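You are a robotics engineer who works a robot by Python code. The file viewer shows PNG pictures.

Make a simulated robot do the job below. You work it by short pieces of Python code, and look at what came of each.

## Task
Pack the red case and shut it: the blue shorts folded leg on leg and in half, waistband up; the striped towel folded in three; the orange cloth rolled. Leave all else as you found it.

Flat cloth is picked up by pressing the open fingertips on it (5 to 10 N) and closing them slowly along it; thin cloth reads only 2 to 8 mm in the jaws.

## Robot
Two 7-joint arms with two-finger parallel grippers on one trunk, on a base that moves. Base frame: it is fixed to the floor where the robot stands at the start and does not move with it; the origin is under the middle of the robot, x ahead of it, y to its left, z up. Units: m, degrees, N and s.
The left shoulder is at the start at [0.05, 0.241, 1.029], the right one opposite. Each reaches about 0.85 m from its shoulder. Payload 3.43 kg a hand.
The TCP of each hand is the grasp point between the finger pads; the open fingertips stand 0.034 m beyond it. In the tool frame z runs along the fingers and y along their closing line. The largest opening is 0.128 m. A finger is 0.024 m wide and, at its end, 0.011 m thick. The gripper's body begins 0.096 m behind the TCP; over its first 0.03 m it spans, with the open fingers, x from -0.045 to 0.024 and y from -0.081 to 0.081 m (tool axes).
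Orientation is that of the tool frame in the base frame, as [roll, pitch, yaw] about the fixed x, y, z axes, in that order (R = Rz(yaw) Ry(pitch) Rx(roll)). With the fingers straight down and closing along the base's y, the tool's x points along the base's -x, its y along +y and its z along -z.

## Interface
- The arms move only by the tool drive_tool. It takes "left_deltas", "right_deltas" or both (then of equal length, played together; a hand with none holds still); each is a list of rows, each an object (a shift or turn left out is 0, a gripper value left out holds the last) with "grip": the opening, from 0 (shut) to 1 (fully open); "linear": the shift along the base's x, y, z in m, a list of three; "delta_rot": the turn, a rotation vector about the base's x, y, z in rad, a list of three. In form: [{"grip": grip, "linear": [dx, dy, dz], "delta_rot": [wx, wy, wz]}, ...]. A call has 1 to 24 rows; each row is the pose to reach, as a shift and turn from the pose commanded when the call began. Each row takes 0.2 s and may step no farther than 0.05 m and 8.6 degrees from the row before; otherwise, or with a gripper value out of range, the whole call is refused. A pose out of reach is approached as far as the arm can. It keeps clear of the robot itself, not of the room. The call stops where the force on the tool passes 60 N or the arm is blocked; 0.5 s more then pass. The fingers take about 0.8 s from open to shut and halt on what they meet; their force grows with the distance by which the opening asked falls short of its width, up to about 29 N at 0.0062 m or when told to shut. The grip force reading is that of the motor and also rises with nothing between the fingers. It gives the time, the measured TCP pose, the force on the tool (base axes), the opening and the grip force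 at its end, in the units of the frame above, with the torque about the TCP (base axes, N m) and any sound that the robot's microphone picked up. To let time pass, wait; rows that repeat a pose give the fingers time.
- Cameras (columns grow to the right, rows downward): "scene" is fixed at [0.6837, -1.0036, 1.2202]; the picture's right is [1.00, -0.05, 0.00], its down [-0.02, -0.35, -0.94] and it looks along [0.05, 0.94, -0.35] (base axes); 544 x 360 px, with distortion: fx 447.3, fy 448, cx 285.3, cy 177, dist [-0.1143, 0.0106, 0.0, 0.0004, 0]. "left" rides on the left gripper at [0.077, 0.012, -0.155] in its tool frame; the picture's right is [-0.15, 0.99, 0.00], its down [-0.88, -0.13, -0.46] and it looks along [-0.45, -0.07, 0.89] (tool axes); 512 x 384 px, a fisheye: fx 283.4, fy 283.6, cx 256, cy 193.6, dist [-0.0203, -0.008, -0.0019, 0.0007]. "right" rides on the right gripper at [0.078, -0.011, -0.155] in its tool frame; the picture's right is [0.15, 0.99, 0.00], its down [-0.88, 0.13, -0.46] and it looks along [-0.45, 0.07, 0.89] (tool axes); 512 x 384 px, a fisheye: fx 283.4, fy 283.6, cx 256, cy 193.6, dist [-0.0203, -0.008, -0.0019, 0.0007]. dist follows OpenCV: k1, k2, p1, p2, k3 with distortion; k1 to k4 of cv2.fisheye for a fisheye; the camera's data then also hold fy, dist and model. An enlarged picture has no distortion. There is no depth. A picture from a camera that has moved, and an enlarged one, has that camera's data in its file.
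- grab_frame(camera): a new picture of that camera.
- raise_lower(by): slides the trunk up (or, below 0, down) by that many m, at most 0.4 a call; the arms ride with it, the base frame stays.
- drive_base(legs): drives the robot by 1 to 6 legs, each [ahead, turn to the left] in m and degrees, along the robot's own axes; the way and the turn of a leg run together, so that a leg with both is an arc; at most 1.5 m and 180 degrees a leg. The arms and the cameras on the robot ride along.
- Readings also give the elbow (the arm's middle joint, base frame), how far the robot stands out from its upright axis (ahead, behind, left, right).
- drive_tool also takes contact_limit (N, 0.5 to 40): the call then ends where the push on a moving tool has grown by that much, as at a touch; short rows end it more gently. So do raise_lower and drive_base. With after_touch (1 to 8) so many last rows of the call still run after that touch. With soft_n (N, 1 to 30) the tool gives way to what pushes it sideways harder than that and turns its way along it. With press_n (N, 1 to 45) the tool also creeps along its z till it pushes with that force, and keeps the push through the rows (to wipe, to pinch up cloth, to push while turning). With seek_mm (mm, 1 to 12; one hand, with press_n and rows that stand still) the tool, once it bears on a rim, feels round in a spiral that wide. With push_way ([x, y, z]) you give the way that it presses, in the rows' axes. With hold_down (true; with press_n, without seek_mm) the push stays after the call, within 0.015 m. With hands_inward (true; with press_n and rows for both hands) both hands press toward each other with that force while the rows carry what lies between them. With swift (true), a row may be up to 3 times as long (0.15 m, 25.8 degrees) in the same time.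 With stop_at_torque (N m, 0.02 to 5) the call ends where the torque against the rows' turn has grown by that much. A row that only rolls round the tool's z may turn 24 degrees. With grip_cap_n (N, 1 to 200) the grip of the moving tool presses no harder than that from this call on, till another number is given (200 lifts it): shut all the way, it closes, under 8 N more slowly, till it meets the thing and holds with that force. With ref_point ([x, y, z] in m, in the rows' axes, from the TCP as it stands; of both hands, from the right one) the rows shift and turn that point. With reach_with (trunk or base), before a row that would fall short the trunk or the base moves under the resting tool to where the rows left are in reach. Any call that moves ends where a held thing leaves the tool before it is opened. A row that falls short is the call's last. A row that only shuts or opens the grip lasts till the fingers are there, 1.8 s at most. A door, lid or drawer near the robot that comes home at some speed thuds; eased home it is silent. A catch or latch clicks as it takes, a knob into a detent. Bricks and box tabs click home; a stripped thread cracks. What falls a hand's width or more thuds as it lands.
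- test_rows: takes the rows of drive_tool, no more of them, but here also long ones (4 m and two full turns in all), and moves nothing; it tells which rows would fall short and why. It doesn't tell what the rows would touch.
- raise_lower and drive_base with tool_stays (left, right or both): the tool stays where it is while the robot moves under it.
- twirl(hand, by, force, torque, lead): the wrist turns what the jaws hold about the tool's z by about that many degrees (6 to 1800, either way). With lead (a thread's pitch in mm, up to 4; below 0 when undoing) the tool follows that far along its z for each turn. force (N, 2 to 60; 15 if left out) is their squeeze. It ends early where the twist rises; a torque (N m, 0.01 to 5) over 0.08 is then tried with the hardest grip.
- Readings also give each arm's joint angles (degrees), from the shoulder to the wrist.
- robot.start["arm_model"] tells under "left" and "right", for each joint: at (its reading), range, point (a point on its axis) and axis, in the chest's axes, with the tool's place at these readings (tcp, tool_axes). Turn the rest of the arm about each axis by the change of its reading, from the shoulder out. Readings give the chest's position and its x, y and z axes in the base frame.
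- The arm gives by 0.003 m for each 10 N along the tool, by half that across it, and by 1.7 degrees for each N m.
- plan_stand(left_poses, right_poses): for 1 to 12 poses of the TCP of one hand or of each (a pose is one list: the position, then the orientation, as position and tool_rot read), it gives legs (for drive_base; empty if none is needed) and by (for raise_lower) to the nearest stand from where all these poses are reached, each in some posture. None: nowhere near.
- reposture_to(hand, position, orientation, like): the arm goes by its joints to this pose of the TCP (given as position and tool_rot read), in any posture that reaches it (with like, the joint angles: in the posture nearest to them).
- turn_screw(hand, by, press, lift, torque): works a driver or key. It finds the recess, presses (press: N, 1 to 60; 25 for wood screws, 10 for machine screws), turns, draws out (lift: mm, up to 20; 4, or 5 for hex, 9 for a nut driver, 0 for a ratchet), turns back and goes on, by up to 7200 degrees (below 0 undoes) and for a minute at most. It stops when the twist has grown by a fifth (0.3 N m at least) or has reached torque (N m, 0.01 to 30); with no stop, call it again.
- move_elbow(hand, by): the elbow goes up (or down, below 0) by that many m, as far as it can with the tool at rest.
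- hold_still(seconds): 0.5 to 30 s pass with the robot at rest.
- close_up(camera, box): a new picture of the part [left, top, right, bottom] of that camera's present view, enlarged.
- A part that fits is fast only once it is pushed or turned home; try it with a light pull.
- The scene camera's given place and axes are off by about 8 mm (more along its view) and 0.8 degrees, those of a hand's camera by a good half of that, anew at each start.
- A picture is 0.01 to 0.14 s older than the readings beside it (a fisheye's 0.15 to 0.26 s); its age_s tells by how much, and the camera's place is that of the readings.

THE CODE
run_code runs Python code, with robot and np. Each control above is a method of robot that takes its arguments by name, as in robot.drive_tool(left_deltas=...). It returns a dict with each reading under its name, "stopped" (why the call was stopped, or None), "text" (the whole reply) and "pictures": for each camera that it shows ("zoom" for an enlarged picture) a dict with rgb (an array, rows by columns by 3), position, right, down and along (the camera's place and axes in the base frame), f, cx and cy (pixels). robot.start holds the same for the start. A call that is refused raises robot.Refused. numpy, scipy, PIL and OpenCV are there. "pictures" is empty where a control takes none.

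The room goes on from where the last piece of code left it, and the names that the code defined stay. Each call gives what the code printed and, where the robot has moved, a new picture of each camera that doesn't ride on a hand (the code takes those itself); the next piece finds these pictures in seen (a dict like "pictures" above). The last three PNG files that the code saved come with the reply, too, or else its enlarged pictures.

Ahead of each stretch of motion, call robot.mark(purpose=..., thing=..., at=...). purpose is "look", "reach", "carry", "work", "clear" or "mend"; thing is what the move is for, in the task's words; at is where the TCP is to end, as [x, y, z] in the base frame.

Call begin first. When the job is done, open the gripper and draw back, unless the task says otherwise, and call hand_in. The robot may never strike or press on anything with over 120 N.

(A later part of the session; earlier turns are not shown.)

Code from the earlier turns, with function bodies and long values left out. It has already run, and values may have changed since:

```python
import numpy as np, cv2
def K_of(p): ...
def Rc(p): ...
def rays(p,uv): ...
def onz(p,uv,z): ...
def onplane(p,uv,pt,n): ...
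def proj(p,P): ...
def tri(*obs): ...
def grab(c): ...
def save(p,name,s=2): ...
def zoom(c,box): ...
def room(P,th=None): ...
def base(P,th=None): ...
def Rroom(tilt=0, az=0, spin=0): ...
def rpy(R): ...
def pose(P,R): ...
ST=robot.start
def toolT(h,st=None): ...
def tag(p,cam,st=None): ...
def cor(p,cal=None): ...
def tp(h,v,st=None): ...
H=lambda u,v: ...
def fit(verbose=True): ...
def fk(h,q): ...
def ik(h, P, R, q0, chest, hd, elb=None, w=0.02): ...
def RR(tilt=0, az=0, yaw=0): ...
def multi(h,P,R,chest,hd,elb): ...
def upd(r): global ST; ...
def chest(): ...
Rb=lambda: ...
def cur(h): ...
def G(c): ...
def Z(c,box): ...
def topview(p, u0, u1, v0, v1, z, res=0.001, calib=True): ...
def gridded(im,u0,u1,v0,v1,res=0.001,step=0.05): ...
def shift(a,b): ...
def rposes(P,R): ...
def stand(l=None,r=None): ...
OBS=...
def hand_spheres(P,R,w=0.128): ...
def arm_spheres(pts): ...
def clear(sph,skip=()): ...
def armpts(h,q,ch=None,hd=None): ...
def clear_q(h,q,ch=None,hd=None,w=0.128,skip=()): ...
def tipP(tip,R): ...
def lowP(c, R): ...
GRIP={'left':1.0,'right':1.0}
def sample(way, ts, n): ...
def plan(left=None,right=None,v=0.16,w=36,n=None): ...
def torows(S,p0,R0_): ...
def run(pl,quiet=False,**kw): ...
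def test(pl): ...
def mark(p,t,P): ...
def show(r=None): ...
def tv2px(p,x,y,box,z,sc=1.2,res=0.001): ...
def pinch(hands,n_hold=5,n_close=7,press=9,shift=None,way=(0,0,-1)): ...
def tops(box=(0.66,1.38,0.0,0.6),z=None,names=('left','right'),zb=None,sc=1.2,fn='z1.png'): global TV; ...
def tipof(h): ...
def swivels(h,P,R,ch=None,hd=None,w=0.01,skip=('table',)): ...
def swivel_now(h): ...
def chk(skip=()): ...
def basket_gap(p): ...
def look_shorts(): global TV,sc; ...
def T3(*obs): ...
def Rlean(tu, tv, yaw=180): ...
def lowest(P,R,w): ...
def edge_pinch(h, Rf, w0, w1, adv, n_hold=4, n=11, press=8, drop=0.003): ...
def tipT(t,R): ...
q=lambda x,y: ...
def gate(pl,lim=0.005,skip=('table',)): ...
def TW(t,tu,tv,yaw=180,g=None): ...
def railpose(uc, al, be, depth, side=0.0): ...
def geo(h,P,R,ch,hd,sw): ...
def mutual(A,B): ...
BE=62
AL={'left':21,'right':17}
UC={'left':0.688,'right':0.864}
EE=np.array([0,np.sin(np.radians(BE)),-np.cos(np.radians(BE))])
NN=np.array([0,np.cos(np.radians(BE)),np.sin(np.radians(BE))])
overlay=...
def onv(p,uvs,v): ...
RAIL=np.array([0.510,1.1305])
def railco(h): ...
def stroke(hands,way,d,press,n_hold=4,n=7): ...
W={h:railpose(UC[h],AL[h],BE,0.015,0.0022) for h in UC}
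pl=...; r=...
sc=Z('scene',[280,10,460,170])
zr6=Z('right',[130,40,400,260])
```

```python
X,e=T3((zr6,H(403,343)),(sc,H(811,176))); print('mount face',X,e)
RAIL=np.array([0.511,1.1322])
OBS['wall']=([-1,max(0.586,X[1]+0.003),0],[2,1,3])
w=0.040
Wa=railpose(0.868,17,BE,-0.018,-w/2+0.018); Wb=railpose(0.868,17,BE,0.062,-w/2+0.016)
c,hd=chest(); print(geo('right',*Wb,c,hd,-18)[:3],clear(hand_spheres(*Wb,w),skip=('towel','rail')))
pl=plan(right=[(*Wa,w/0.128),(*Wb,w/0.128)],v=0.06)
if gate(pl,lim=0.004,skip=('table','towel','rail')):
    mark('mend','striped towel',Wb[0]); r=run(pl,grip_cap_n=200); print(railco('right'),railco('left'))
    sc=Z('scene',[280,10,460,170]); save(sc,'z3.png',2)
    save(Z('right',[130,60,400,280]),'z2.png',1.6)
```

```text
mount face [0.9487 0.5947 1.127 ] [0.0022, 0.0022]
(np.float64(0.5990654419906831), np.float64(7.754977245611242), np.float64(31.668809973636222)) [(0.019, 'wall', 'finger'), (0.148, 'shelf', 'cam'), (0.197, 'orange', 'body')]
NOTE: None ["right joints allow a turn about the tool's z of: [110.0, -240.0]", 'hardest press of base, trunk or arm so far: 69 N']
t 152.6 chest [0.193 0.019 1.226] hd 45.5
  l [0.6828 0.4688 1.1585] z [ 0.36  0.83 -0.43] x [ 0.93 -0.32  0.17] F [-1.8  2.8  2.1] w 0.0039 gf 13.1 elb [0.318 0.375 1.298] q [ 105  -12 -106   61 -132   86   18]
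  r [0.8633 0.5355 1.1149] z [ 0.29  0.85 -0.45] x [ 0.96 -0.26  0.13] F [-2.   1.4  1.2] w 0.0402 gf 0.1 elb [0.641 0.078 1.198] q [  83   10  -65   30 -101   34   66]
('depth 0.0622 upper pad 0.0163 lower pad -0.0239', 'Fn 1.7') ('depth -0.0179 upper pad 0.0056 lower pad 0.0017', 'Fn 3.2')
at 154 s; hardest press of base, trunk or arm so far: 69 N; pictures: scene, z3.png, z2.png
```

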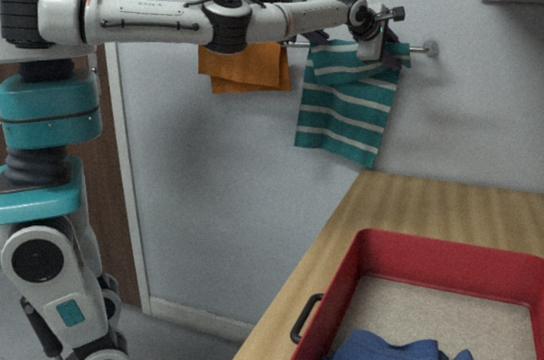

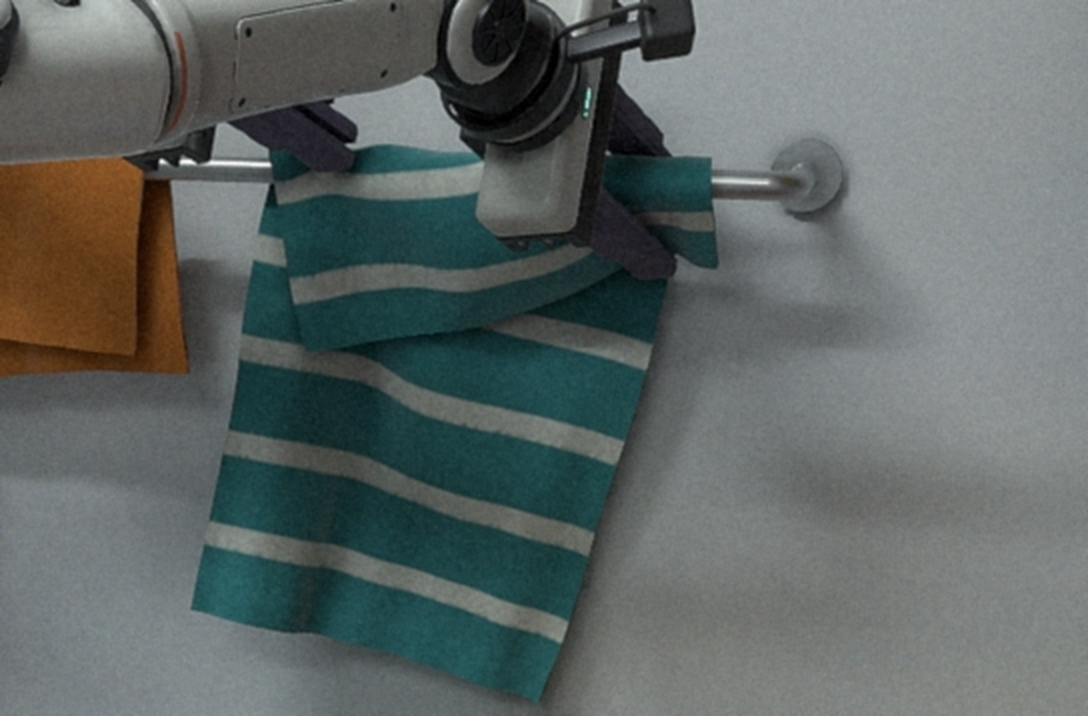

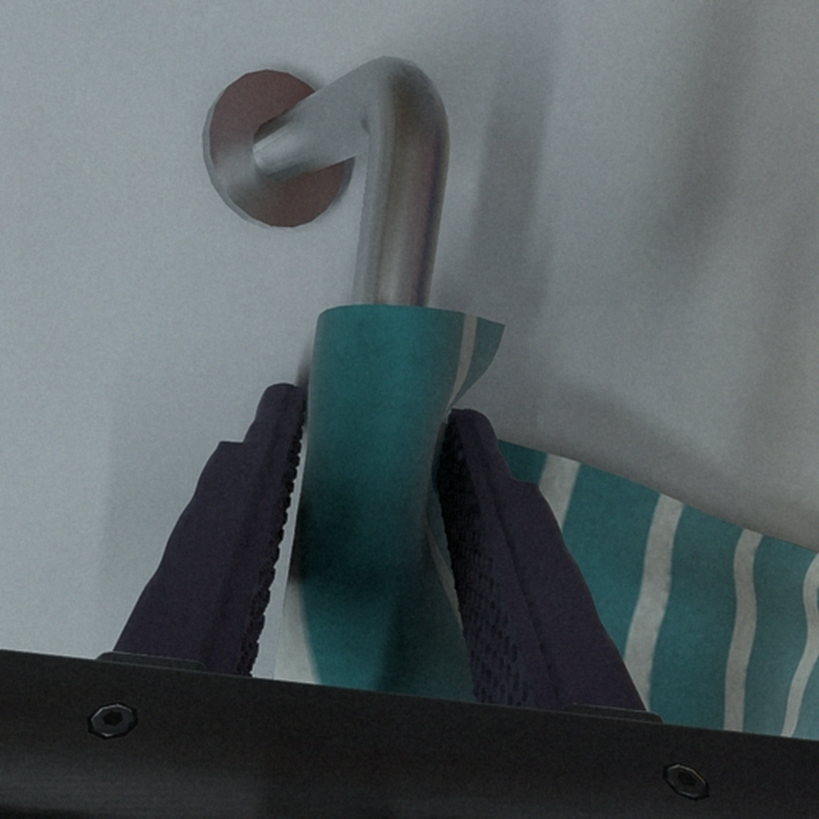

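```python
r=stroke(['right'],-NN,-EE*0.050,7,n_hold=3,n=9); print(railco('right'))
if not r['stopped']:
    p,R=cur('right'); t=p+0.034*R[:,2]-np.array([0,*RAIL]); w=ST['right_grip_width']
    pl=plan(right=[(p+NN*(w-0.0215)/2,R,0.165)],n=3); pl['right'].append((pl['right'][-1][0],R,0.14))
    r=run(pl); print(railco('right'))
sc=Z('scene',[280,10,460,170]); save(sc,'z3.png',2)
save(Z('right',[130,60,400,280]),'z2.png',1.6)
```

```text
NOTE: None ["right joints allow a turn about the tool's z of: [100.0, -250.0]", 'hardest press of base, trunk or arm so far: 69 N']
t 160.0 chest [0.193 0.019 1.226] hd 45.5
  l [0.6825 0.469  1.1586] z [ 0.36  0.83 -0.43] x [ 0.93 -0.32  0.17] F [-1.7  2.2  1.4] w 0.0039 gf 13.4 elb [0.318 0.375 1.298] q [ 105  -12 -106   61 -132   86   18]
  r [0.8634 0.488  1.1337] z [ 0.29  0.85 -0.44] x [ 0.96 -0.26  0.14] F [-2.3  3.5  5.2] w 0.0402 gf 1.7 elb [0.68  0.013 1.192] q [  82   24  -68   53 -108   36   82]
('depth 0.0115 upper pad 0.0110 lower pad -0.0292', 'Fn 6.2')
NOTE: None ["right joints allow a turn about the tool's z of: [100.0, -250.0]", 'hardest press of base, trunk or arm so far: 69 N']
t 161.4 chest [0.193 0.019 1.226] hd 45.5
  l [0.6826 0.4688 1.1586] z [ 0.36  0.83 -0.43] x [ 0.93 -0.32  0.17] F [-1.8  2.8  1.2] w 0.0039 gf 13.2 elb [0.318 0.375 1.298] q [ 105  -12 -106   61 -132   86   18]
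  r [0.8638 0.4922 1.1415] z [ 0.29  0.85 -0.44] x [ 0.96 -0.26  0.14] F [-1.4  1.4  5. ] w 0.0211 gf 16.5 elb [0.678 0.02  1.196] q [  83   23  -68   51 -107   37   81]
('depth 0.0116 upper pad 0.0102 lower pad -0.0109', 'Fn 5.1')
at 162 s; hardest press of base, trunk or arm so far: 69 N; pictures: scene, z3.png, z2.png
```

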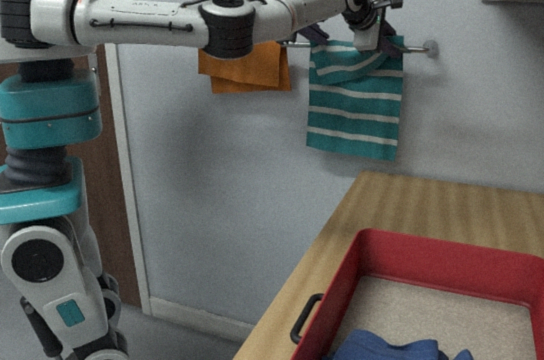

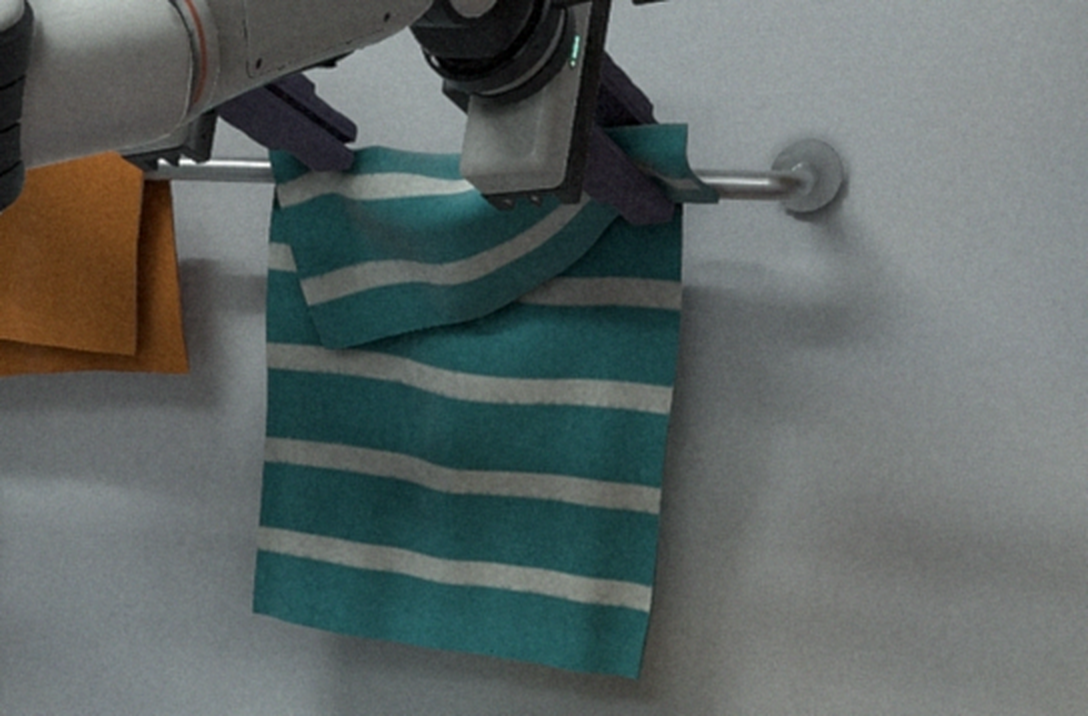

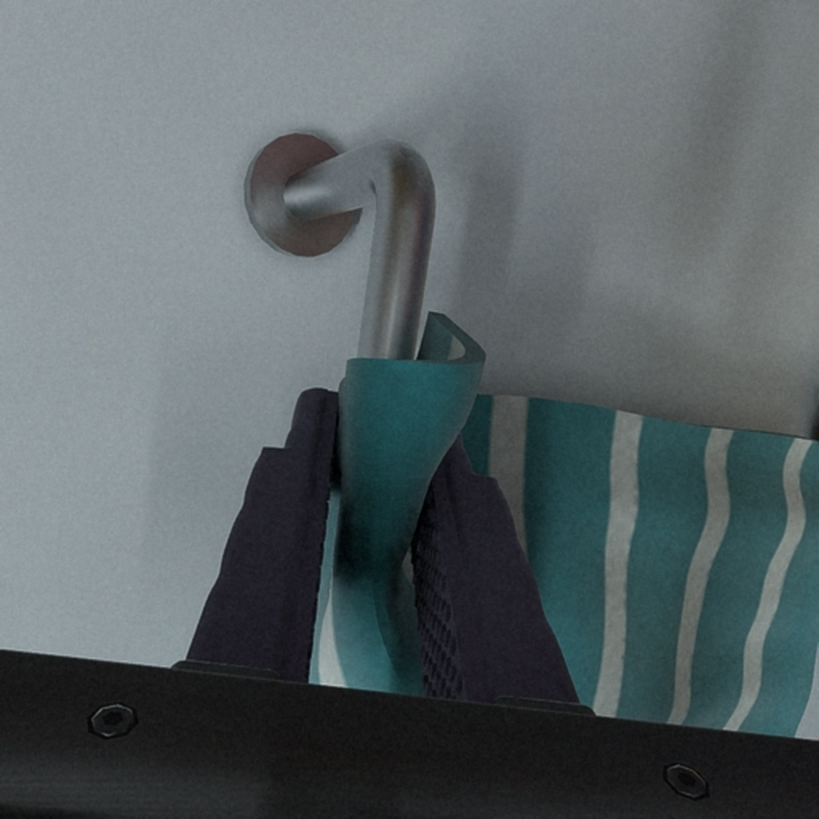

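```python
def regap(h,w1,way,press,n=12,hold=1):
    # change the opening while the pad on the side opposite to 'way' stays on the bar
    w0=ST[h+'_grip_width']; rows=[]
    for i in range(n+hold):
        f=min(1,(i+1)/n); fa=min(1,max(0,(i+0.2)/n)); w=w0+(w1-w0)*f
        rows.append({'linear':[float(x) for x in Rb()@(np.array(way)*(w1-w0)*fa/2)],'grip':float(w/0.128)})
    r=robot.drive_tool(press_n=press,push_way=[float(x) for x in Rb()@np.array(way,float)],**{h+'_deltas':rows}); GRIP[h]=w1/0.128; show(r); return r
r=regap('right',0.085,-NN,8,n=12); print(railco('right'))
sc=Z('scene',[280,10,460,170]); save(sc,'z3.png',2)
save(Z('right',[130,60,400,280]),'z2.png',1.6)
```

```text
NOTE: None ["right joints allow a turn about the tool's z of: [120.0, -260.0]", 'hardest press of base, trunk or arm so far: 69 N']
t 165.2 chest [0.192 0.019 1.226] hd 45.5
  l [0.6824 0.4692 1.1586] z [ 0.36  0.83 -0.43] x [ 0.93 -0.31  0.17] F [-2.4  2.7  0.2] w 0.0039 gf 13.3 elb [0.318 0.375 1.298] q [ 105  -12 -106   61 -132   86   18]
  r [0.8636 0.477  1.1136] z [ 0.29  0.85 -0.44] x [ 0.96 -0.26  0.14] F [-2.4  4.3  6.7] w 0.0854 gf 2.2 elb [ 0.685 -0.     1.18 ] q [  79   27  -68   56 -109   35   83]
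('depth 0.0112 upper pad 0.0105 lower pad -0.0749', 'Fn 7.9')
at 166 s; hardest press of base, trunk or arm so far: 69 N; pictures: scene, z3.png, z2.png
```

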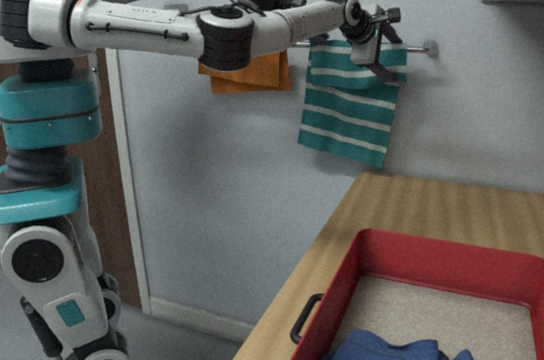

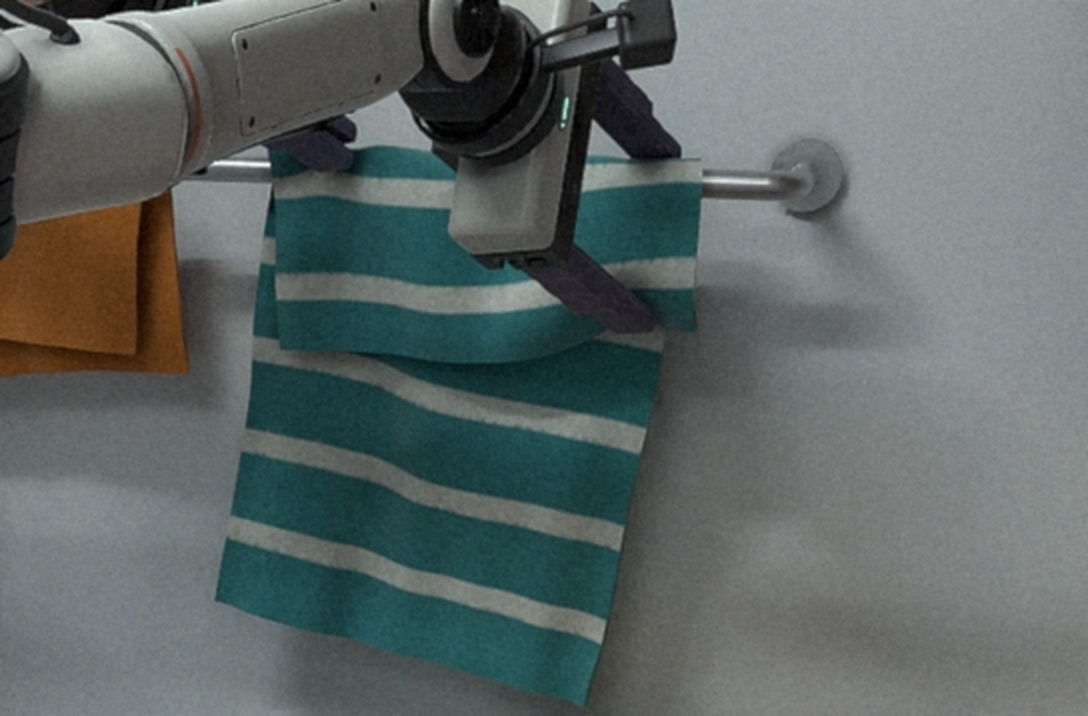

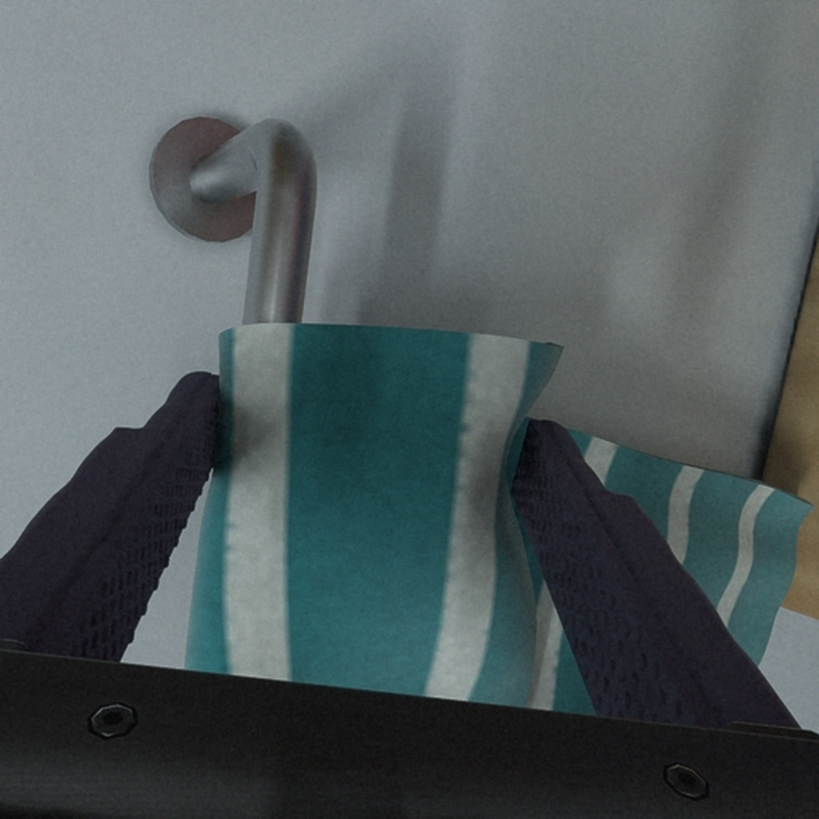

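```python
s=G('scene'); l=G('left'); r_=G('right')
save(s,'a.png',2); save(l,'b.png',2); save(r_,'c.png',2)
print(cur('left'),cur('right'),chest()); print(ST)
```

```text
left_joint angles: [105.0, -11.5, -105.7, 61.1, -132.5, 86.4, 18.4]\nleft_elbow: [0.444, 0.212, 1.298]\nright_position: [0.9832, 0.0816, 1.1136]\nright_tool_rot: [-116.6, -7.9, -39.3]\nright_force: [-0.4, 4.9, 6.7]\nright_ft_torque: [-0.42, -0.21, -0.23]\nright_grip_width: 0.0854\nright_gripper_force: 2.2\nright_joint angles: [79.3, 26.7, -68.3, 56.5, -109.2, 34.8, 83.1]\nright_elbow: [0.625, -0.281, 1.18]\nright joints allow a turn about the tool's z of: [120.0, -260.0]\ntrunk travel left (down, up): [-0.397, 0.004]\nrobot x, y, heading: [0.1815, -0.0627, 21.3]\nstands out: [0.85, 0.28, 0.3, 0.43]\nchest position: [0.1835, -0.0611, 1.2258]\nchest axes: [[0.9321, 0.3621, 0.0002], [-0.3621, 0.9321, -0.0003], [-0.0003, 0.0002, 1.0]]\nhardest press of base, trunk or arm so far: 69 N\nstops so far: 2", 'time_s': 165.2, 'left_position': [0.8147, 0.1486, 1.1586], 'left_tool_rot': [-116.0, -9.6, -42.8], 'left_force': [-1.1, 3.5, 0.2], 'left_ft_torque': [-0.22, -0.09, -0.56], 'left_grip_width': 0.0039, 'left_gripper_force': 13.3, 'left_joint angles': [105.0, -11.5, -105.7, 61.1, -132.5, 86.4, 18.4], 'left_elbow': [0.444, 0.212, 1.298], 'right_position': [0.9832, 0.0816, 1.1136], 'right_tool_rot': [-116.6, -7.9, -39.3], 'right_force': [-0.4, 4.9, 6.7], 'right_ft_torque': [-0.42, -0.21, -0.23], 'right_grip_width': 0.0854, 'right_gripper_force': 2.2, 'right_joint angles': [79.3, 26.7, -68.3, 56.5, -109.2, 34.8, 83.1], 'right_elbow': [0.625, -0.281, 1.18], 'trunk travel left (down, up)': [-0.397, 0.004], 'robot x, y, heading': [0.1815, -0.0627, 21.3], 'stands out': [0.85, 0.28, 0.3, 0.43], 'chest position': [0.1835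, -0.0611, 1.2258], 'chest axes': [[0.9321, 0.3621, 0.0002], [-0.3621, 0.9321, -0.0003], [-0.0003, 0.0002, 1.0]], 'pictures': {'scene': {'position': array([ 0.6837, -1.0036,  1.2202]), 'right': array([ 0.9988, -0.0497,  0.    ]), 'down': array([-0.0172, -0.3459, -0.9381]), 'along': array([ 0.0466,  0.9369, -0.3464]), 'f': 447.3, 'cx': 285.3, 'cy': 177.0, 'fy': 448.0, 'dist': array([-0.1143,  0.0106,  0.    ,  0.0004,  0.    ]), 'model': 'radial', 'age_s': 0.1, 'rgb': array([[[182, 191, 186],
        [186, 197, 191],
        [184, 191, 190],
        ...,
        [ 55,  52,  49],
        [ 53,  51,  48],
        [ 53,  51,  50]],

       [[183, 195, 187],
        [186, 195, 190],
        [184, 191, 188],
        ...,
        [ 54,  52,  53],
        [ 54,  52,  51],
        [ 52,  49,  48]],

       [[180, 194, 184],
        [184, 193, 187],
        [188, 196, 190],
        ...,
        [ 49,  48,  49],
        [ 50,  50,  49],
        [ 48,  47,  47]],

       ...,

       [[104, 112, 112],
        [105, 115, 113],
        [110, 119, 118],
        ...,
        [112,  30,  37],
        [114,  33,  41],
        [118,  46,  48]],

       [[103, 110, 112],
        [102, 109, 110],
        [107, 114, 113],
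        ...,
        [114,  34,  37],
        [117,  38,  44],
        [116,  41,  45]],

       [[104, 112, 112],
        [103, 112, 111],
        [105, 115, 112],
        ...,
        [116,  39,  41],
        [110,  36,  40],
        [107,  38,  40]]], shape=(360, 544, 3), dtype=uint8)}, 'right': {'position': array([ 0.2807, -0.2649,  1.0944]), 'right': array([-0.1495,  0.9888, -0.001 ]), 'down': array([0.88  , 0.1335, 0.4558]), 'along': array([ 0.4508,  0.0673, -0.8901]), 'f': 283.4, 'cx': 256.0, 'cy': 193.6, 'fy': 283.6, 'dist': array([-0.0203, -0.008 , -0.0019,  0.0007]), 'model': 'fisheye', 'age_s': 0.171, 'rgb': array([[[0, 0, 0],
        [0, 0, 0],
        [2, 0, 0],
        ...,
        [0, 0, 0],
        [1, 1, 2],
        [3, 4, 3]],

       [[1, 0, 0],
        [3, 1, 1],
        [0, 0, 0],
        ...,
        [0, 0, 0],
        [2, 0, 3],
        [1, 0, 1]],

       [[3, 1, 1],
        [2, 1, 1],
        [4, 4, 3],
        ...,
        [0, 0, 0],
        [4, 4, 4],
        [4, 5, 3]],

       ...,

       [[0, 0, 0],
        [1, 0, 0],
        [1, 0, 1],
        ...,
        [1, 0, 0],
        [1, 0, 0],
        [1, 0, 2]],

       [[0, 0, 0],
        [0, 0, 0],
        [3, 2, 2],
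        ...,
        [5, 3, 2],
        [4, 4, 3],
        [2, 1, 2]],

       [[0, 0, 1],
        [0, 0, 0],
        [4, 4, 6],
        ...,
        [2, 1, 1],
        [0, 0, 0],
        [1, 1, 0]]], shape=(384, 512, 3), dtype=uint8)}, 'left': {'position': array([0.4105, 0.0777, 1.1426]), 'right': array([ 0.1449,  0.9895, -0.0009]), 'down': array([ 0.8804, -0.1286,  0.4566]), 'along': array([ 0.4516, -0.067 , -0.8897]), 'f': 283.4, 'cx': 256.0, 'cy': 193.6, 'fy': 283.6, 'dist': array([-0.0203, -0.008 , -0.0019,  0.0007]), 'model': 'fisheye', 'age_s': 0.174, 'rgb': array([[[2, 1, 1],
        [2, 3, 3],
        [1, 2, 2],
        ...,
        [1, 0, 1],
        [1, 1, 2],
        [3, 2, 1]],

       [[2, 0, 1],
        [0, 1, 1],
        [3, 4, 4],
        ...,
        [0, 0, 0],
        [0, 0, 0],
        [1, 0, 0]],

       [[0, 0, 0],
        [0, 2, 0],
        [3, 4, 3],
        ...,
        [1, 1, 1],
        [0, 1, 0],
        [0, 0, 1]],

       ...,

       [[0, 1, 3],
        [1, 0, 1],
        [1, 1, 2],
        ...,
        [0, 1, 0],
        [0, 3, 1],
        [0, 2, 1]],

       [[0, 2, 2],
        [2, 1, 0],
        [0, 1, 0],
        ...,
        [0, 0, 0],
        [0, 0, 0],
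        [0, 0, 0]],

       [[1, 2, 1],
        [0, 0, 0],
        [0, 0, 0],
        ...,
        [1, 2, 0],
        [2, 2, 0],
        [1, 1, 0]]], shape=(384, 512, 3), dtype=uint8)}}, 'arm_model': {'left': {'at': [108.05, 16.09, -80.43, 74.39, -76.48, 108.29, -117.97], 'range': [[-66.0, 170.0], [-23.0, 147.0], [-147.0, 147.0], [2.0, 144.0], [-164.0, 164.0], [-115.0, 115.0], [-172.0, 172.0]], 'point': [[0.05, 0.1767, 0.0], [0.05, 0.2411, 0.0], [0.135, 0.2669, 0.0277], [0.3374, 0.3081, 0.0971], [0.3967, 0.2381, 0.1317], [0.4878, 0.0672, 0.1958], [0.4878, 0.0672, 0.1408]], 'axis': [[0.0, -1.0, 0.0], [-0.3099, 0.0, 0.9508], [-0.9135, -0.2772, -0.2977], [0.3494, -0.1598, -0.9233], [-0.4465, 0.8379, -0.3139], [0.8826, 0.4701, -0.0005], [0.0004, 0.0003, 1.0]], 'slides': [False, False, False, False, False, False, False], 'tcp': [0.4877, 0.0671, -0.0402], 'tool_axes': [[-1.0, -0.0011, 0.0004], [-0.0011, 1.0, -0.0003], [-0.0004, -0.0003, -1.0]]}, 'right': {'at': [91.42, 57.29, -61.52, 119.36, -73.62, 115.18, -114.2], 'range': [[-66.0, 170.0], [-23.0, 147.0], [-147.0, 147.0], [2.0, 144.0], [-164.0, 164.0], [-115.0, 115.0], [-172.0, 172.0]], 'point': [[0.05, -0.1768, 0.0], [0.05, -0.2412, 0.0], [0.1002, -0.3194, 0.0012], [0.232, -0.4925, 0.0141], [0.284, -0.4231, 0.0599], [0.3593, -0.2545, 0.1466], [0.3593, -0.2545, 0.0916]], 'axis': [[0.0, -1.0, 0.0], [0.0248, 0.0, -0.9997], [0.5403, -0.8414, 0.0134], [-0.423, -0.2577, 0.8687], [0.3691, 0.8266, 0.4249], [-0.9133, 0.4074, 0.0009], [-0.001, -0.0002, -1.0]], 'slides': [False, False, False, False, False, False, False], 'tcp': [0.3591, -0.2546, -0.0894], 'tool_axes': [[-1.0, -0.0028, 0.001], [-0.0028, 1.0, -0.0002], [-0.001, -0.0002, -1.0]]}}, 'stops so far': 2, 'stopped in leg 1': 'the robot was blocked (base on something outside, ahead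, 0.15 m up); the commanded pose is now the measured one', "left joints allow a turn about the tool's z of": [140.0, -170.0], "right joints allow a turn about the tool's z of": [120.0, -260.0], 'left_mean force': [-0.14, 3.28, 8.27], 'right_mean force': [1.92, 2.54, 8.19], 'the left forearm leant on something, up to 11 N': '', 'left hand out of reach, approached as far as the arm can': 'row 1', 'the left forearm leant on something, up to 102 N': '', 'hardest press of base, trunk or arm so far': '69 N', 'stopped (left hand)': 'the arm was blocked (forearm on something outside); the commanded pose is now the measured one', 'the left forearm leant on something, up to 18 N': '', 'cut short': 'leg 1', 'stopped in row 3 (left hand)': 'the held thing left the tool; the commanded pose is now the measured one', 'stopped in row 8 (right hand)': 'the held thing left the tool; the commanded pose is now the measured one'}
at 166 s; hardest press of base, trunk or arm so far: 69 N; pictures: a.png, b.png, c.png
```

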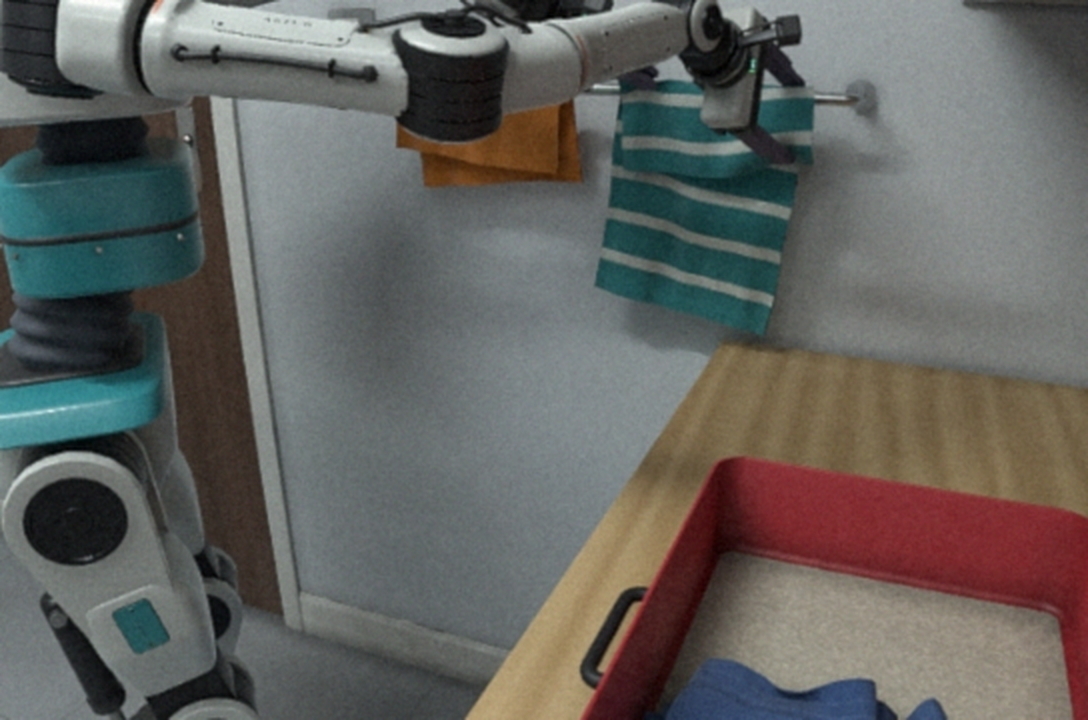

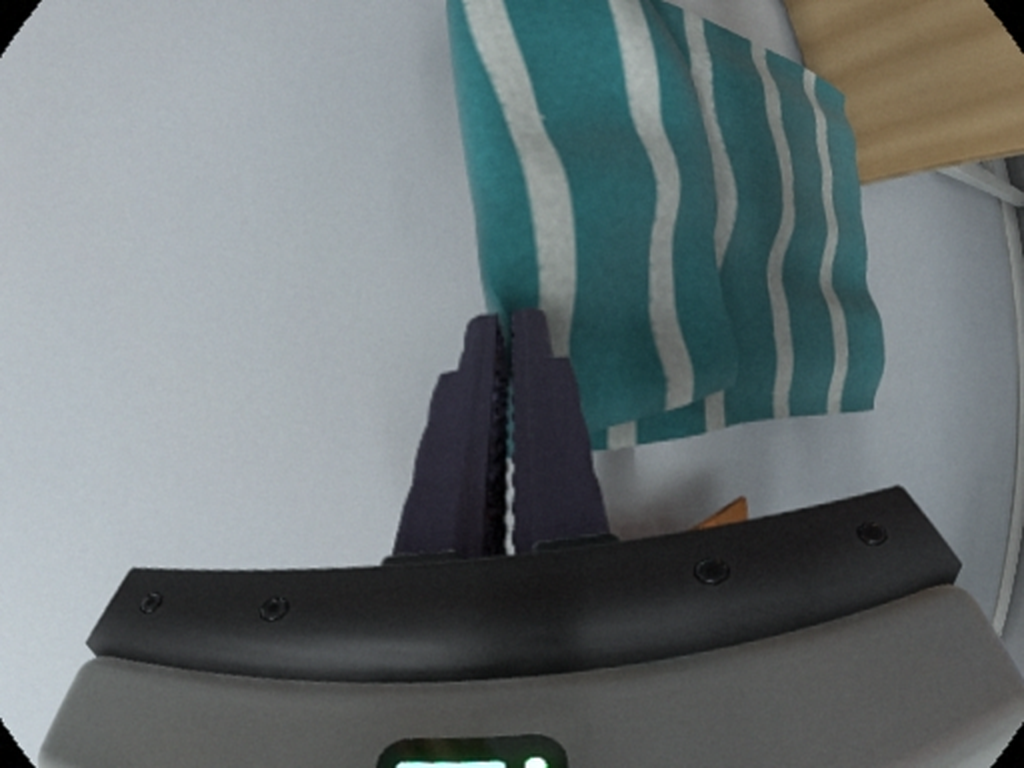

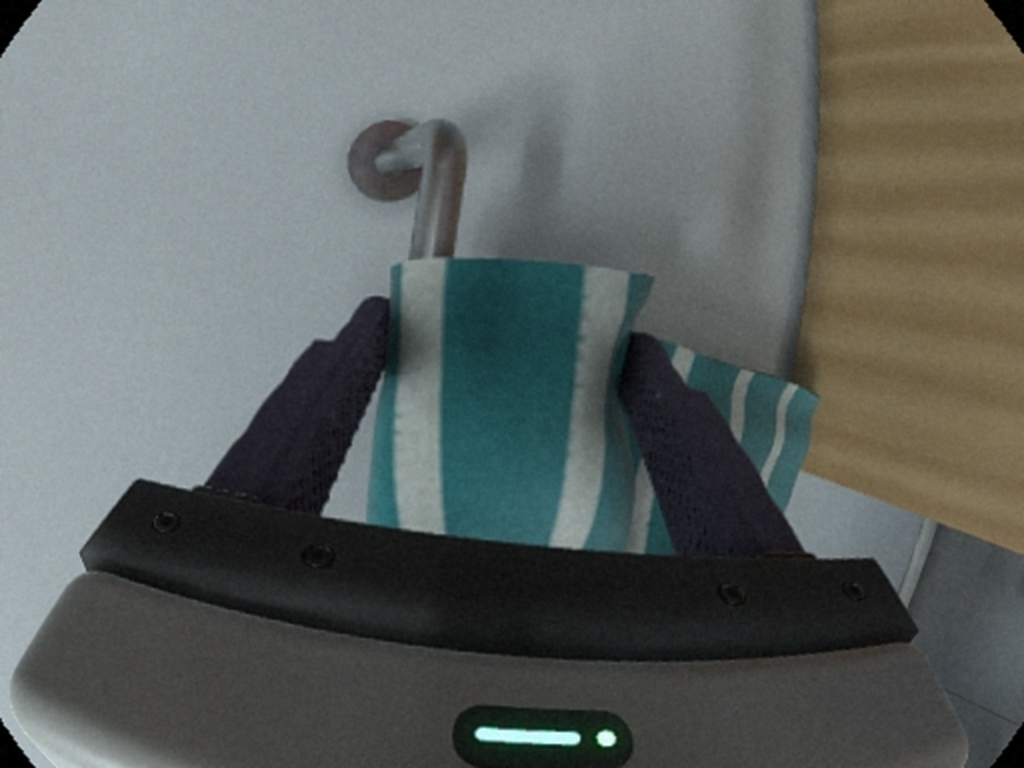

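```python
def clamp(hands,adv=0.0,n_adv=0,n=12,lag=1.2,press=7):
    # upper pad stays on the bar: stroke in by adv, then shut the lower finger up to the bar
    kw={}
    for h in hands:
        w0=ST[h+'_grip_width']; w1=0.019; rows=[]
        for i in range(n_adv): rows.append({'linear':[float(x) for x in Rb()@(EE*adv*(i+1)/n_adv)],'grip':GRIP[h]})
        for i in range(n+2):
            f=min(1,(i+1)/n); fa=min(1,max(0,(i+1-lag)/n)); w=w0+(w1-w0)*f if i<n else 0.0
            rows.append({'linear':[float(x) for x in Rb()@(EE*adv+NN*(w0-0.021)*fa/2)],'grip':float(w/0.128)})
        kw[h+'_deltas']=rows
    r=robot.drive_tool(press_n=press,push_way=[float(x) for x in Rb()@(-NN)],**kw)
    for h in hands: GRIP[h]=0.0
    show(r); return r
p,R=cur('right'); print(railco('right'))
mark('mend','striped towel',p+EE*0.013+NN*0.032)
r=clamp(['right'],adv=0.013,n_adv=3,n=14)
print(railco('right'),railco('left')); chk()
save(G('right'),'c.png',2); save(Z('scene',[270,0,450,180]),'a.png',1)
```

```text
('depth 0.0112 upper pad 0.0105 lower pad -0.0749', 'Fn 7.9')
NOTE: None ["right joints allow a turn about the tool's z of: [100.0, -250.0]", 'hardest press of base, trunk or arm so far: 69 N']
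t 170.1 chest [0.192 0.019 1.226] hd 45.5
  l [0.6824 0.4686 1.159 ] z [ 0.36  0.83 -0.43] x [ 0.93 -0.32  0.17] F [-3.   2.2  0.8] w 0.0039 gf 13.0 elb [0.318 0.375 1.298] q [ 105  -12 -106   61 -132   86   18]
  r [0.8627 0.5029 1.136 ] z [ 0.29  0.85 -0.45] x [ 0.96 -0.25  0.14] F [-3.9  0.7  3.4] w 0.0203 gf 29.0 elb [0.671 0.033 1.196] q [  83   20  -67   47 -106   36   78]
('depth 0.0236 upper pad 0.0098 lower pad -0.0105', 'Fn 3.3') ('depth -0.0183 upper pad 0.0059 lower pad 0.0020', 'Fn 1.7')
   left swivel,d (23, 0.546) [(-0.006, 'towel', 'finger'), (0.001, 'rail', 'finger'), (0.076, 'orange', 'finger')]
   right swivel,d (-21, 0.576) [(-0.009, 'towel', 'finger'), (-0.008, 'rail', 'finger'), (0.055, 'wall', 'finger')]
at 170 s; hardest press of base, trunk or arm so far: 69 N; pictures: scene, c.png, a.png
```

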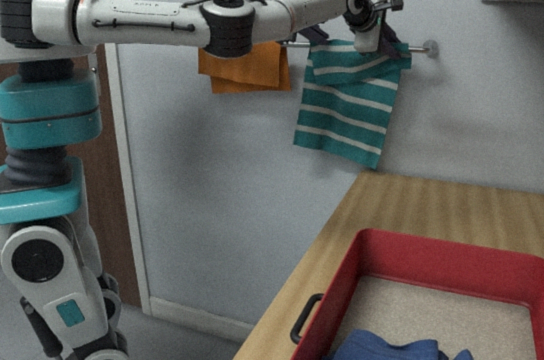

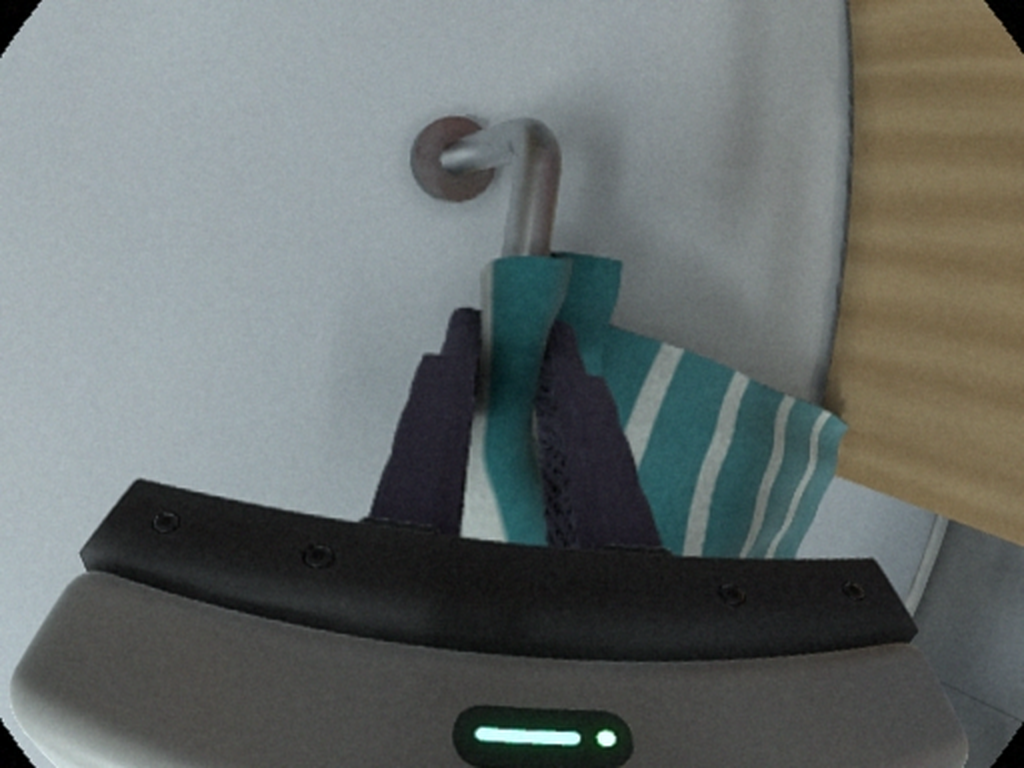

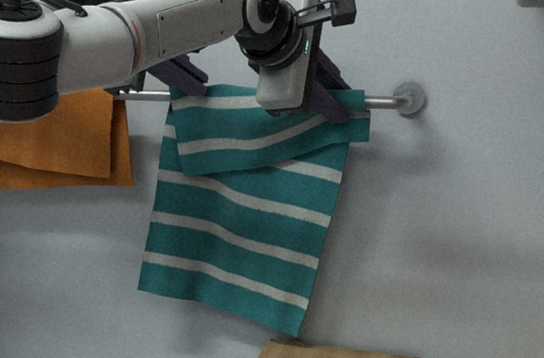

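```python
def pulloff(hands,end=-0.012):
    kw={}; D={}
    for h in hands:
        p,R=cur(h); D[h]=(p+0.034*R[:,2]-np.array([0,*RAIL]))@EE
    n1=max(1,int(np.ceil((max(D.values())-0.008)/0.005))); n2=int(np.ceil((0.008-end)/0.0022))
    for h in hands:
        ds=list(np.linspace(D[h],0.008,n1+1)[1:])+list(np.linspace(0.008,end,n2+1)[1:])
        kw[h+'_deltas']=[{'linear':[float(x) for x in Rb()@(EE*(d-D[h]))],'grip':0.0} for d in ds]
    r=robot.drive_tool(grip_cap_n=200,**kw); show(r); return r
p,R=cur('right'); mark('mend','striped towel',p-EE*0.036)
r=pulloff(['right'])
print(railco('right'),railco('left')); chk()
save(G('right'),'c.png',2); save(Z('scene',[270,0,450,180]),'a.png',1)
```

```text
NOTE: None ["right joints allow a turn about the tool's z of: [90.0, -260.0]", 'hardest press of base, trunk or arm so far: 69 N']
t 173.8 chest [0.193 0.019 1.226] hd 45.5
  l [0.6826 0.4688 1.1585] z [ 0.36  0.83 -0.43] x [ 0.93 -0.32  0.17] F [-3.2  2.5  0.1] w 0.0039 gf 13.6 elb [0.318 0.375 1.298] q [ 105  -12 -106   61 -132   86   18]
  r [0.8636 0.4716 1.151 ] z [ 0.29  0.85 -0.45] x [ 0.96 -0.26  0.13] F [-1.9  1.3  3.8] w 0.007 gf 17.0 elb [ 0.688 -0.002  1.197] q [  83   28  -67   58 -108   39   84]
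('depth -0.0111 upper pad 0.0017 lower pad -0.0053', 'Fn 4.0') ('depth -0.0179 upper pad 0.0056 lower pad 0.0017', 'Fn 1.3')
   left swivel,d (23, 0.546) [(-0.006, 'towel', 'finger'), (0.0, 'rail', 'finger'), (0.076, 'orange', 'finger')]
   right swivel,d (-20, 0.554) [(-0.006, 'towel', 'finger'), (-0.002, 'rail', 'finger'), (0.09, 'wall', 'finger')]
at 175 s; hardest press of base, trunk or arm so far: 69 N; pictures: scene, c.png, a.png
```

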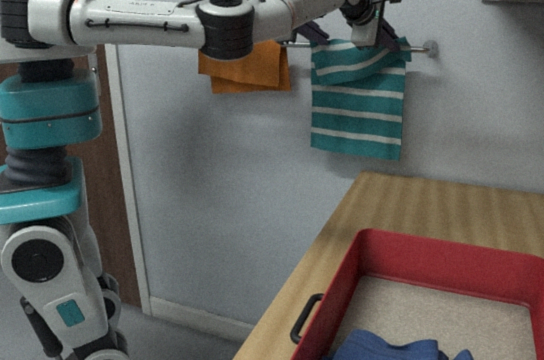

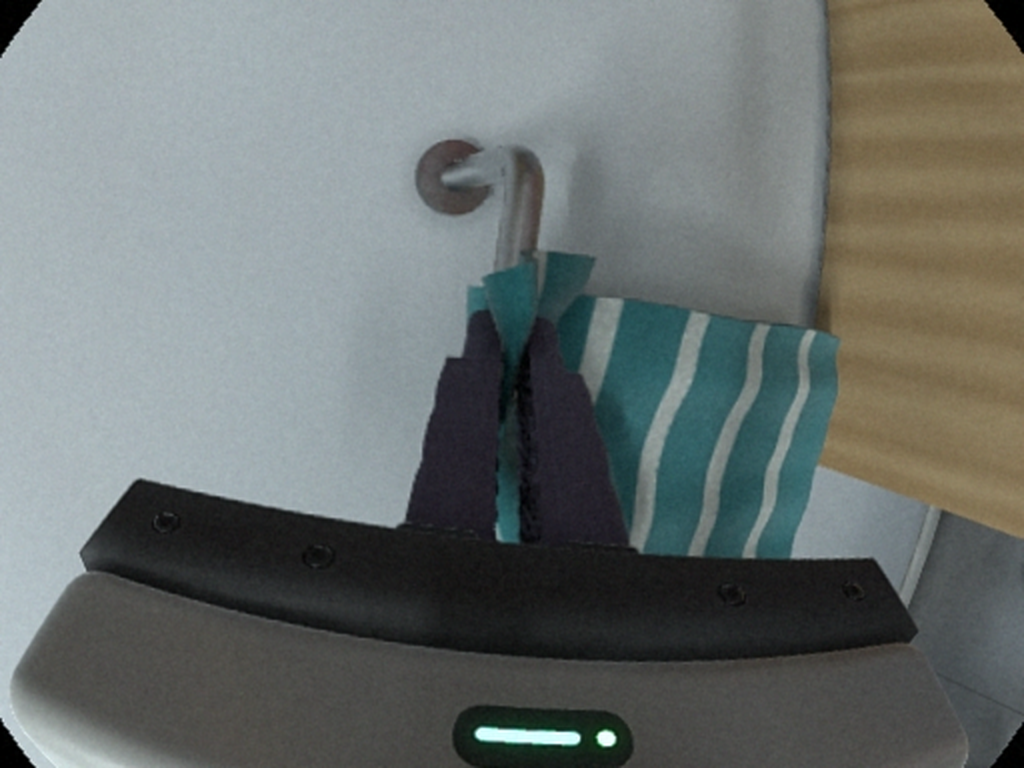

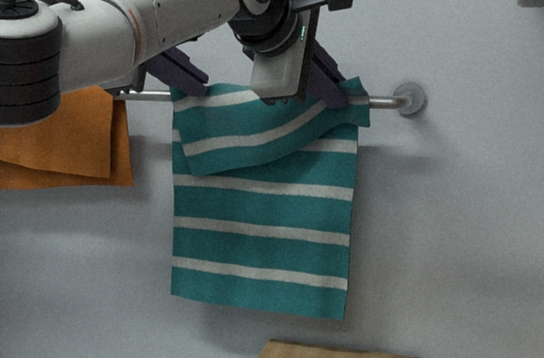

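```python
z=Z('scene',[270,0,450,180]); save(z,'a.png',2)
print(onv(z,np.array([[171,294],[344,319]],float),0.521))
def backtop(zh): return 0.448-(RAIL[1]-zh)-0.0157
for h,uc in(('left',0.688),('right',0.864)):
    p,R=cur(h)
    for dv,dz in((-0.0,-0.045),(0.0,-0.07),(-0.02,0.0)):
        swivels(h,p+[0,dv,dz],R)
print(cur('left')[0]+0.034*cur('left')[1][:,2],cur('right')[0]+0.034*cur('right')[1][:,2])
```

```text
[[0.6529 0.521  0.8487]
 [0.9022 0.521  0.8415]]
left d 0.545 {55: (0.178, 'orange'), 20: (0.113, 'orange'), 0: (0.075, 'orange'), -30: (0.07, 'orange'), -50: (0.101, 'orange'), -70: (0.142, 'orange')}
left d 0.546 {55: (0.169, 'orange'), 20: (0.104, 'orange'), 0: (0.069, 'orange'), -30: (0.071, 'orange'), -50: (0.102, 'orange'), -70: (0.143, 'orange')}
left d 0.544 {55: (0.212, 'orange'), 20: (0.136, 'orange'), 0: (0.096, 'orange'), -30: (0.081, 'orange'), -50: (0.11, 'orange'), -70: (0.151, 'orange')}
right d 0.553 {55: (0.178, 'towel'), 20: (0.178, 'towel'), 0: (0.178, 'towel'), -30: (0.178, 'towel'), -50: (0.178, 'towel'), -70: (0.178, 'towel')}
right d 0.554 {55: (0.172, 'towel'), 20: (0.172, 'towel'), 0: (0.172, 'towel'), -30: (0.172, 'towel'), -50: (0.172, 'towel'), -70: (0.172, 'towel')}
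right d 0.54 {55: (0.203, 'shelf'), 20: (0.203, 'shelf'), 0: (0.203, 'shelf'), -30: (0.203, 'shelf'), -50: (0.203, 'shelf'), -70: (0.203, 'shelf')}
[0.6947 0.4969 1.1438] [0.8736 0.5003 1.1358]
at 175 s; hardest press of base, trunk or arm so far: 69 N; pictures: a.png
```

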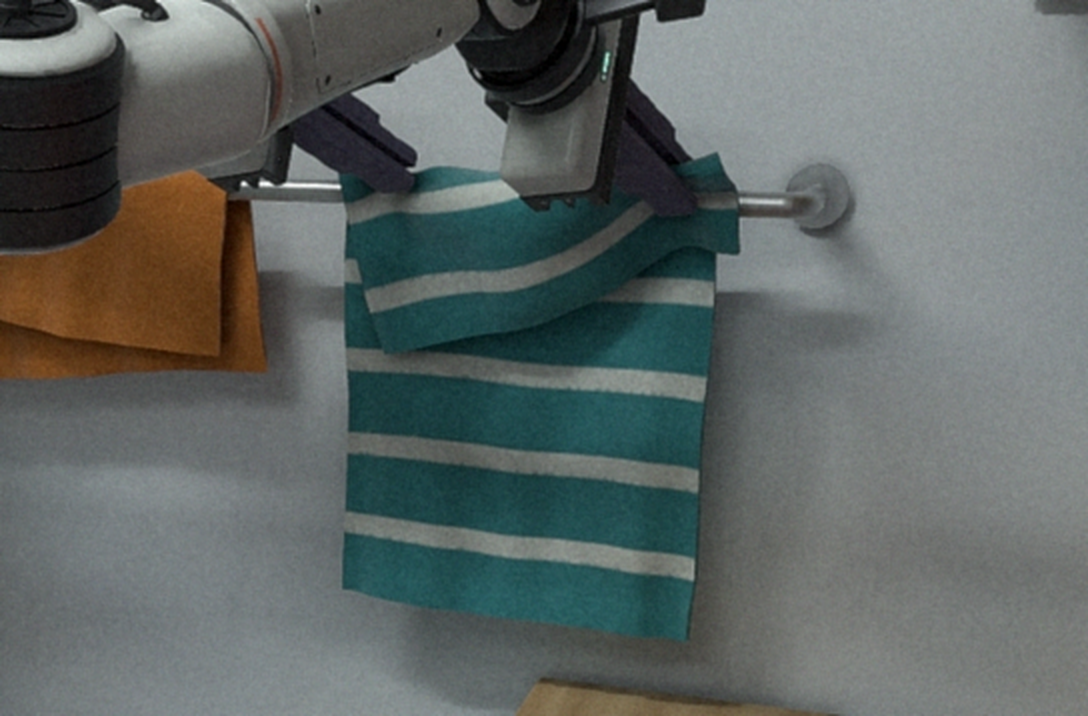

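```python
def tipw(h,v,z,g=None,du=0):
    p,R=cur(h); t=p+0.034*R[:,2]; return (np.array([t[0]+du,v,z])-0.034*R[:,2],R,g)
pl=plan(left=[tipw('left',0.485,1.138),tipw('left',0.483,1.11),tipw('left',0.489,1.075)],right=[tipw('right',0.486,1.131),tipw('right',0.483,1.104),tipw('right',0.489,1.067)],v=0.06)
test(pl)
mark('mend','striped towel',pl['right'][-1][0])
r=run(pl,grip_cap_n=200); chk()
z=Z('scene',[270,0,450,180]); save(z,'a.png',2); save(G('right'),'c.png',2)
```

```text
7 rows: every row is in reach
   left {'towel': (-0.006, 'finger', 6), 'rail': (0.007, 'finger', 0)}
   right {'towel': (-0.006, 'finger', 0), 'rail': (0.002, 'finger', 0)}
NOTE: None ["left joints allow a turn about the tool's z of: [90.0, -160.0]", "right joints allow a turn about the tool's z of: [130.0, -260.0]", 'hardest press of base, trunk or arm so far: 69 N']
t 176.8 chest [0.193 0.019 1.226] hd 45.5
  l [0.6824 0.4605 1.0888] z [ 0.36  0.83 -0.43] x [ 0.93 -0.32  0.17] F [-2.   2.9  0.4] w 0.0035 gf 29.0 elb [0.327 0.373 1.263] q [  98  -13 -110   62 -136   85   25]
  r [0.8642 0.4604 1.0813] z [ 0.29  0.84 -0.45] x [ 0.96 -0.26  0.13] F [-2.5  0.9  2.5] w 0.0066 gf 15.2 elb [ 0.688 -0.019  1.162] q [  75   30  -68   61 -111   33   85]
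   left swivel,d (23, 0.545) [(-0.006, 'towel', 'finger'), (0.027, 'rail', 'finger'), (0.075, 'orange', 'finger')]
   right swivel,d (-19, 0.547) [(-0.006, 'towel', 'finger'), (0.031, 'rail', 'finger'), (0.101, 'wall', 'finger')]
at 177 s; hardest press of base, trunk or arm so far: 69 N; pictures: scene, a.png, c.png
```

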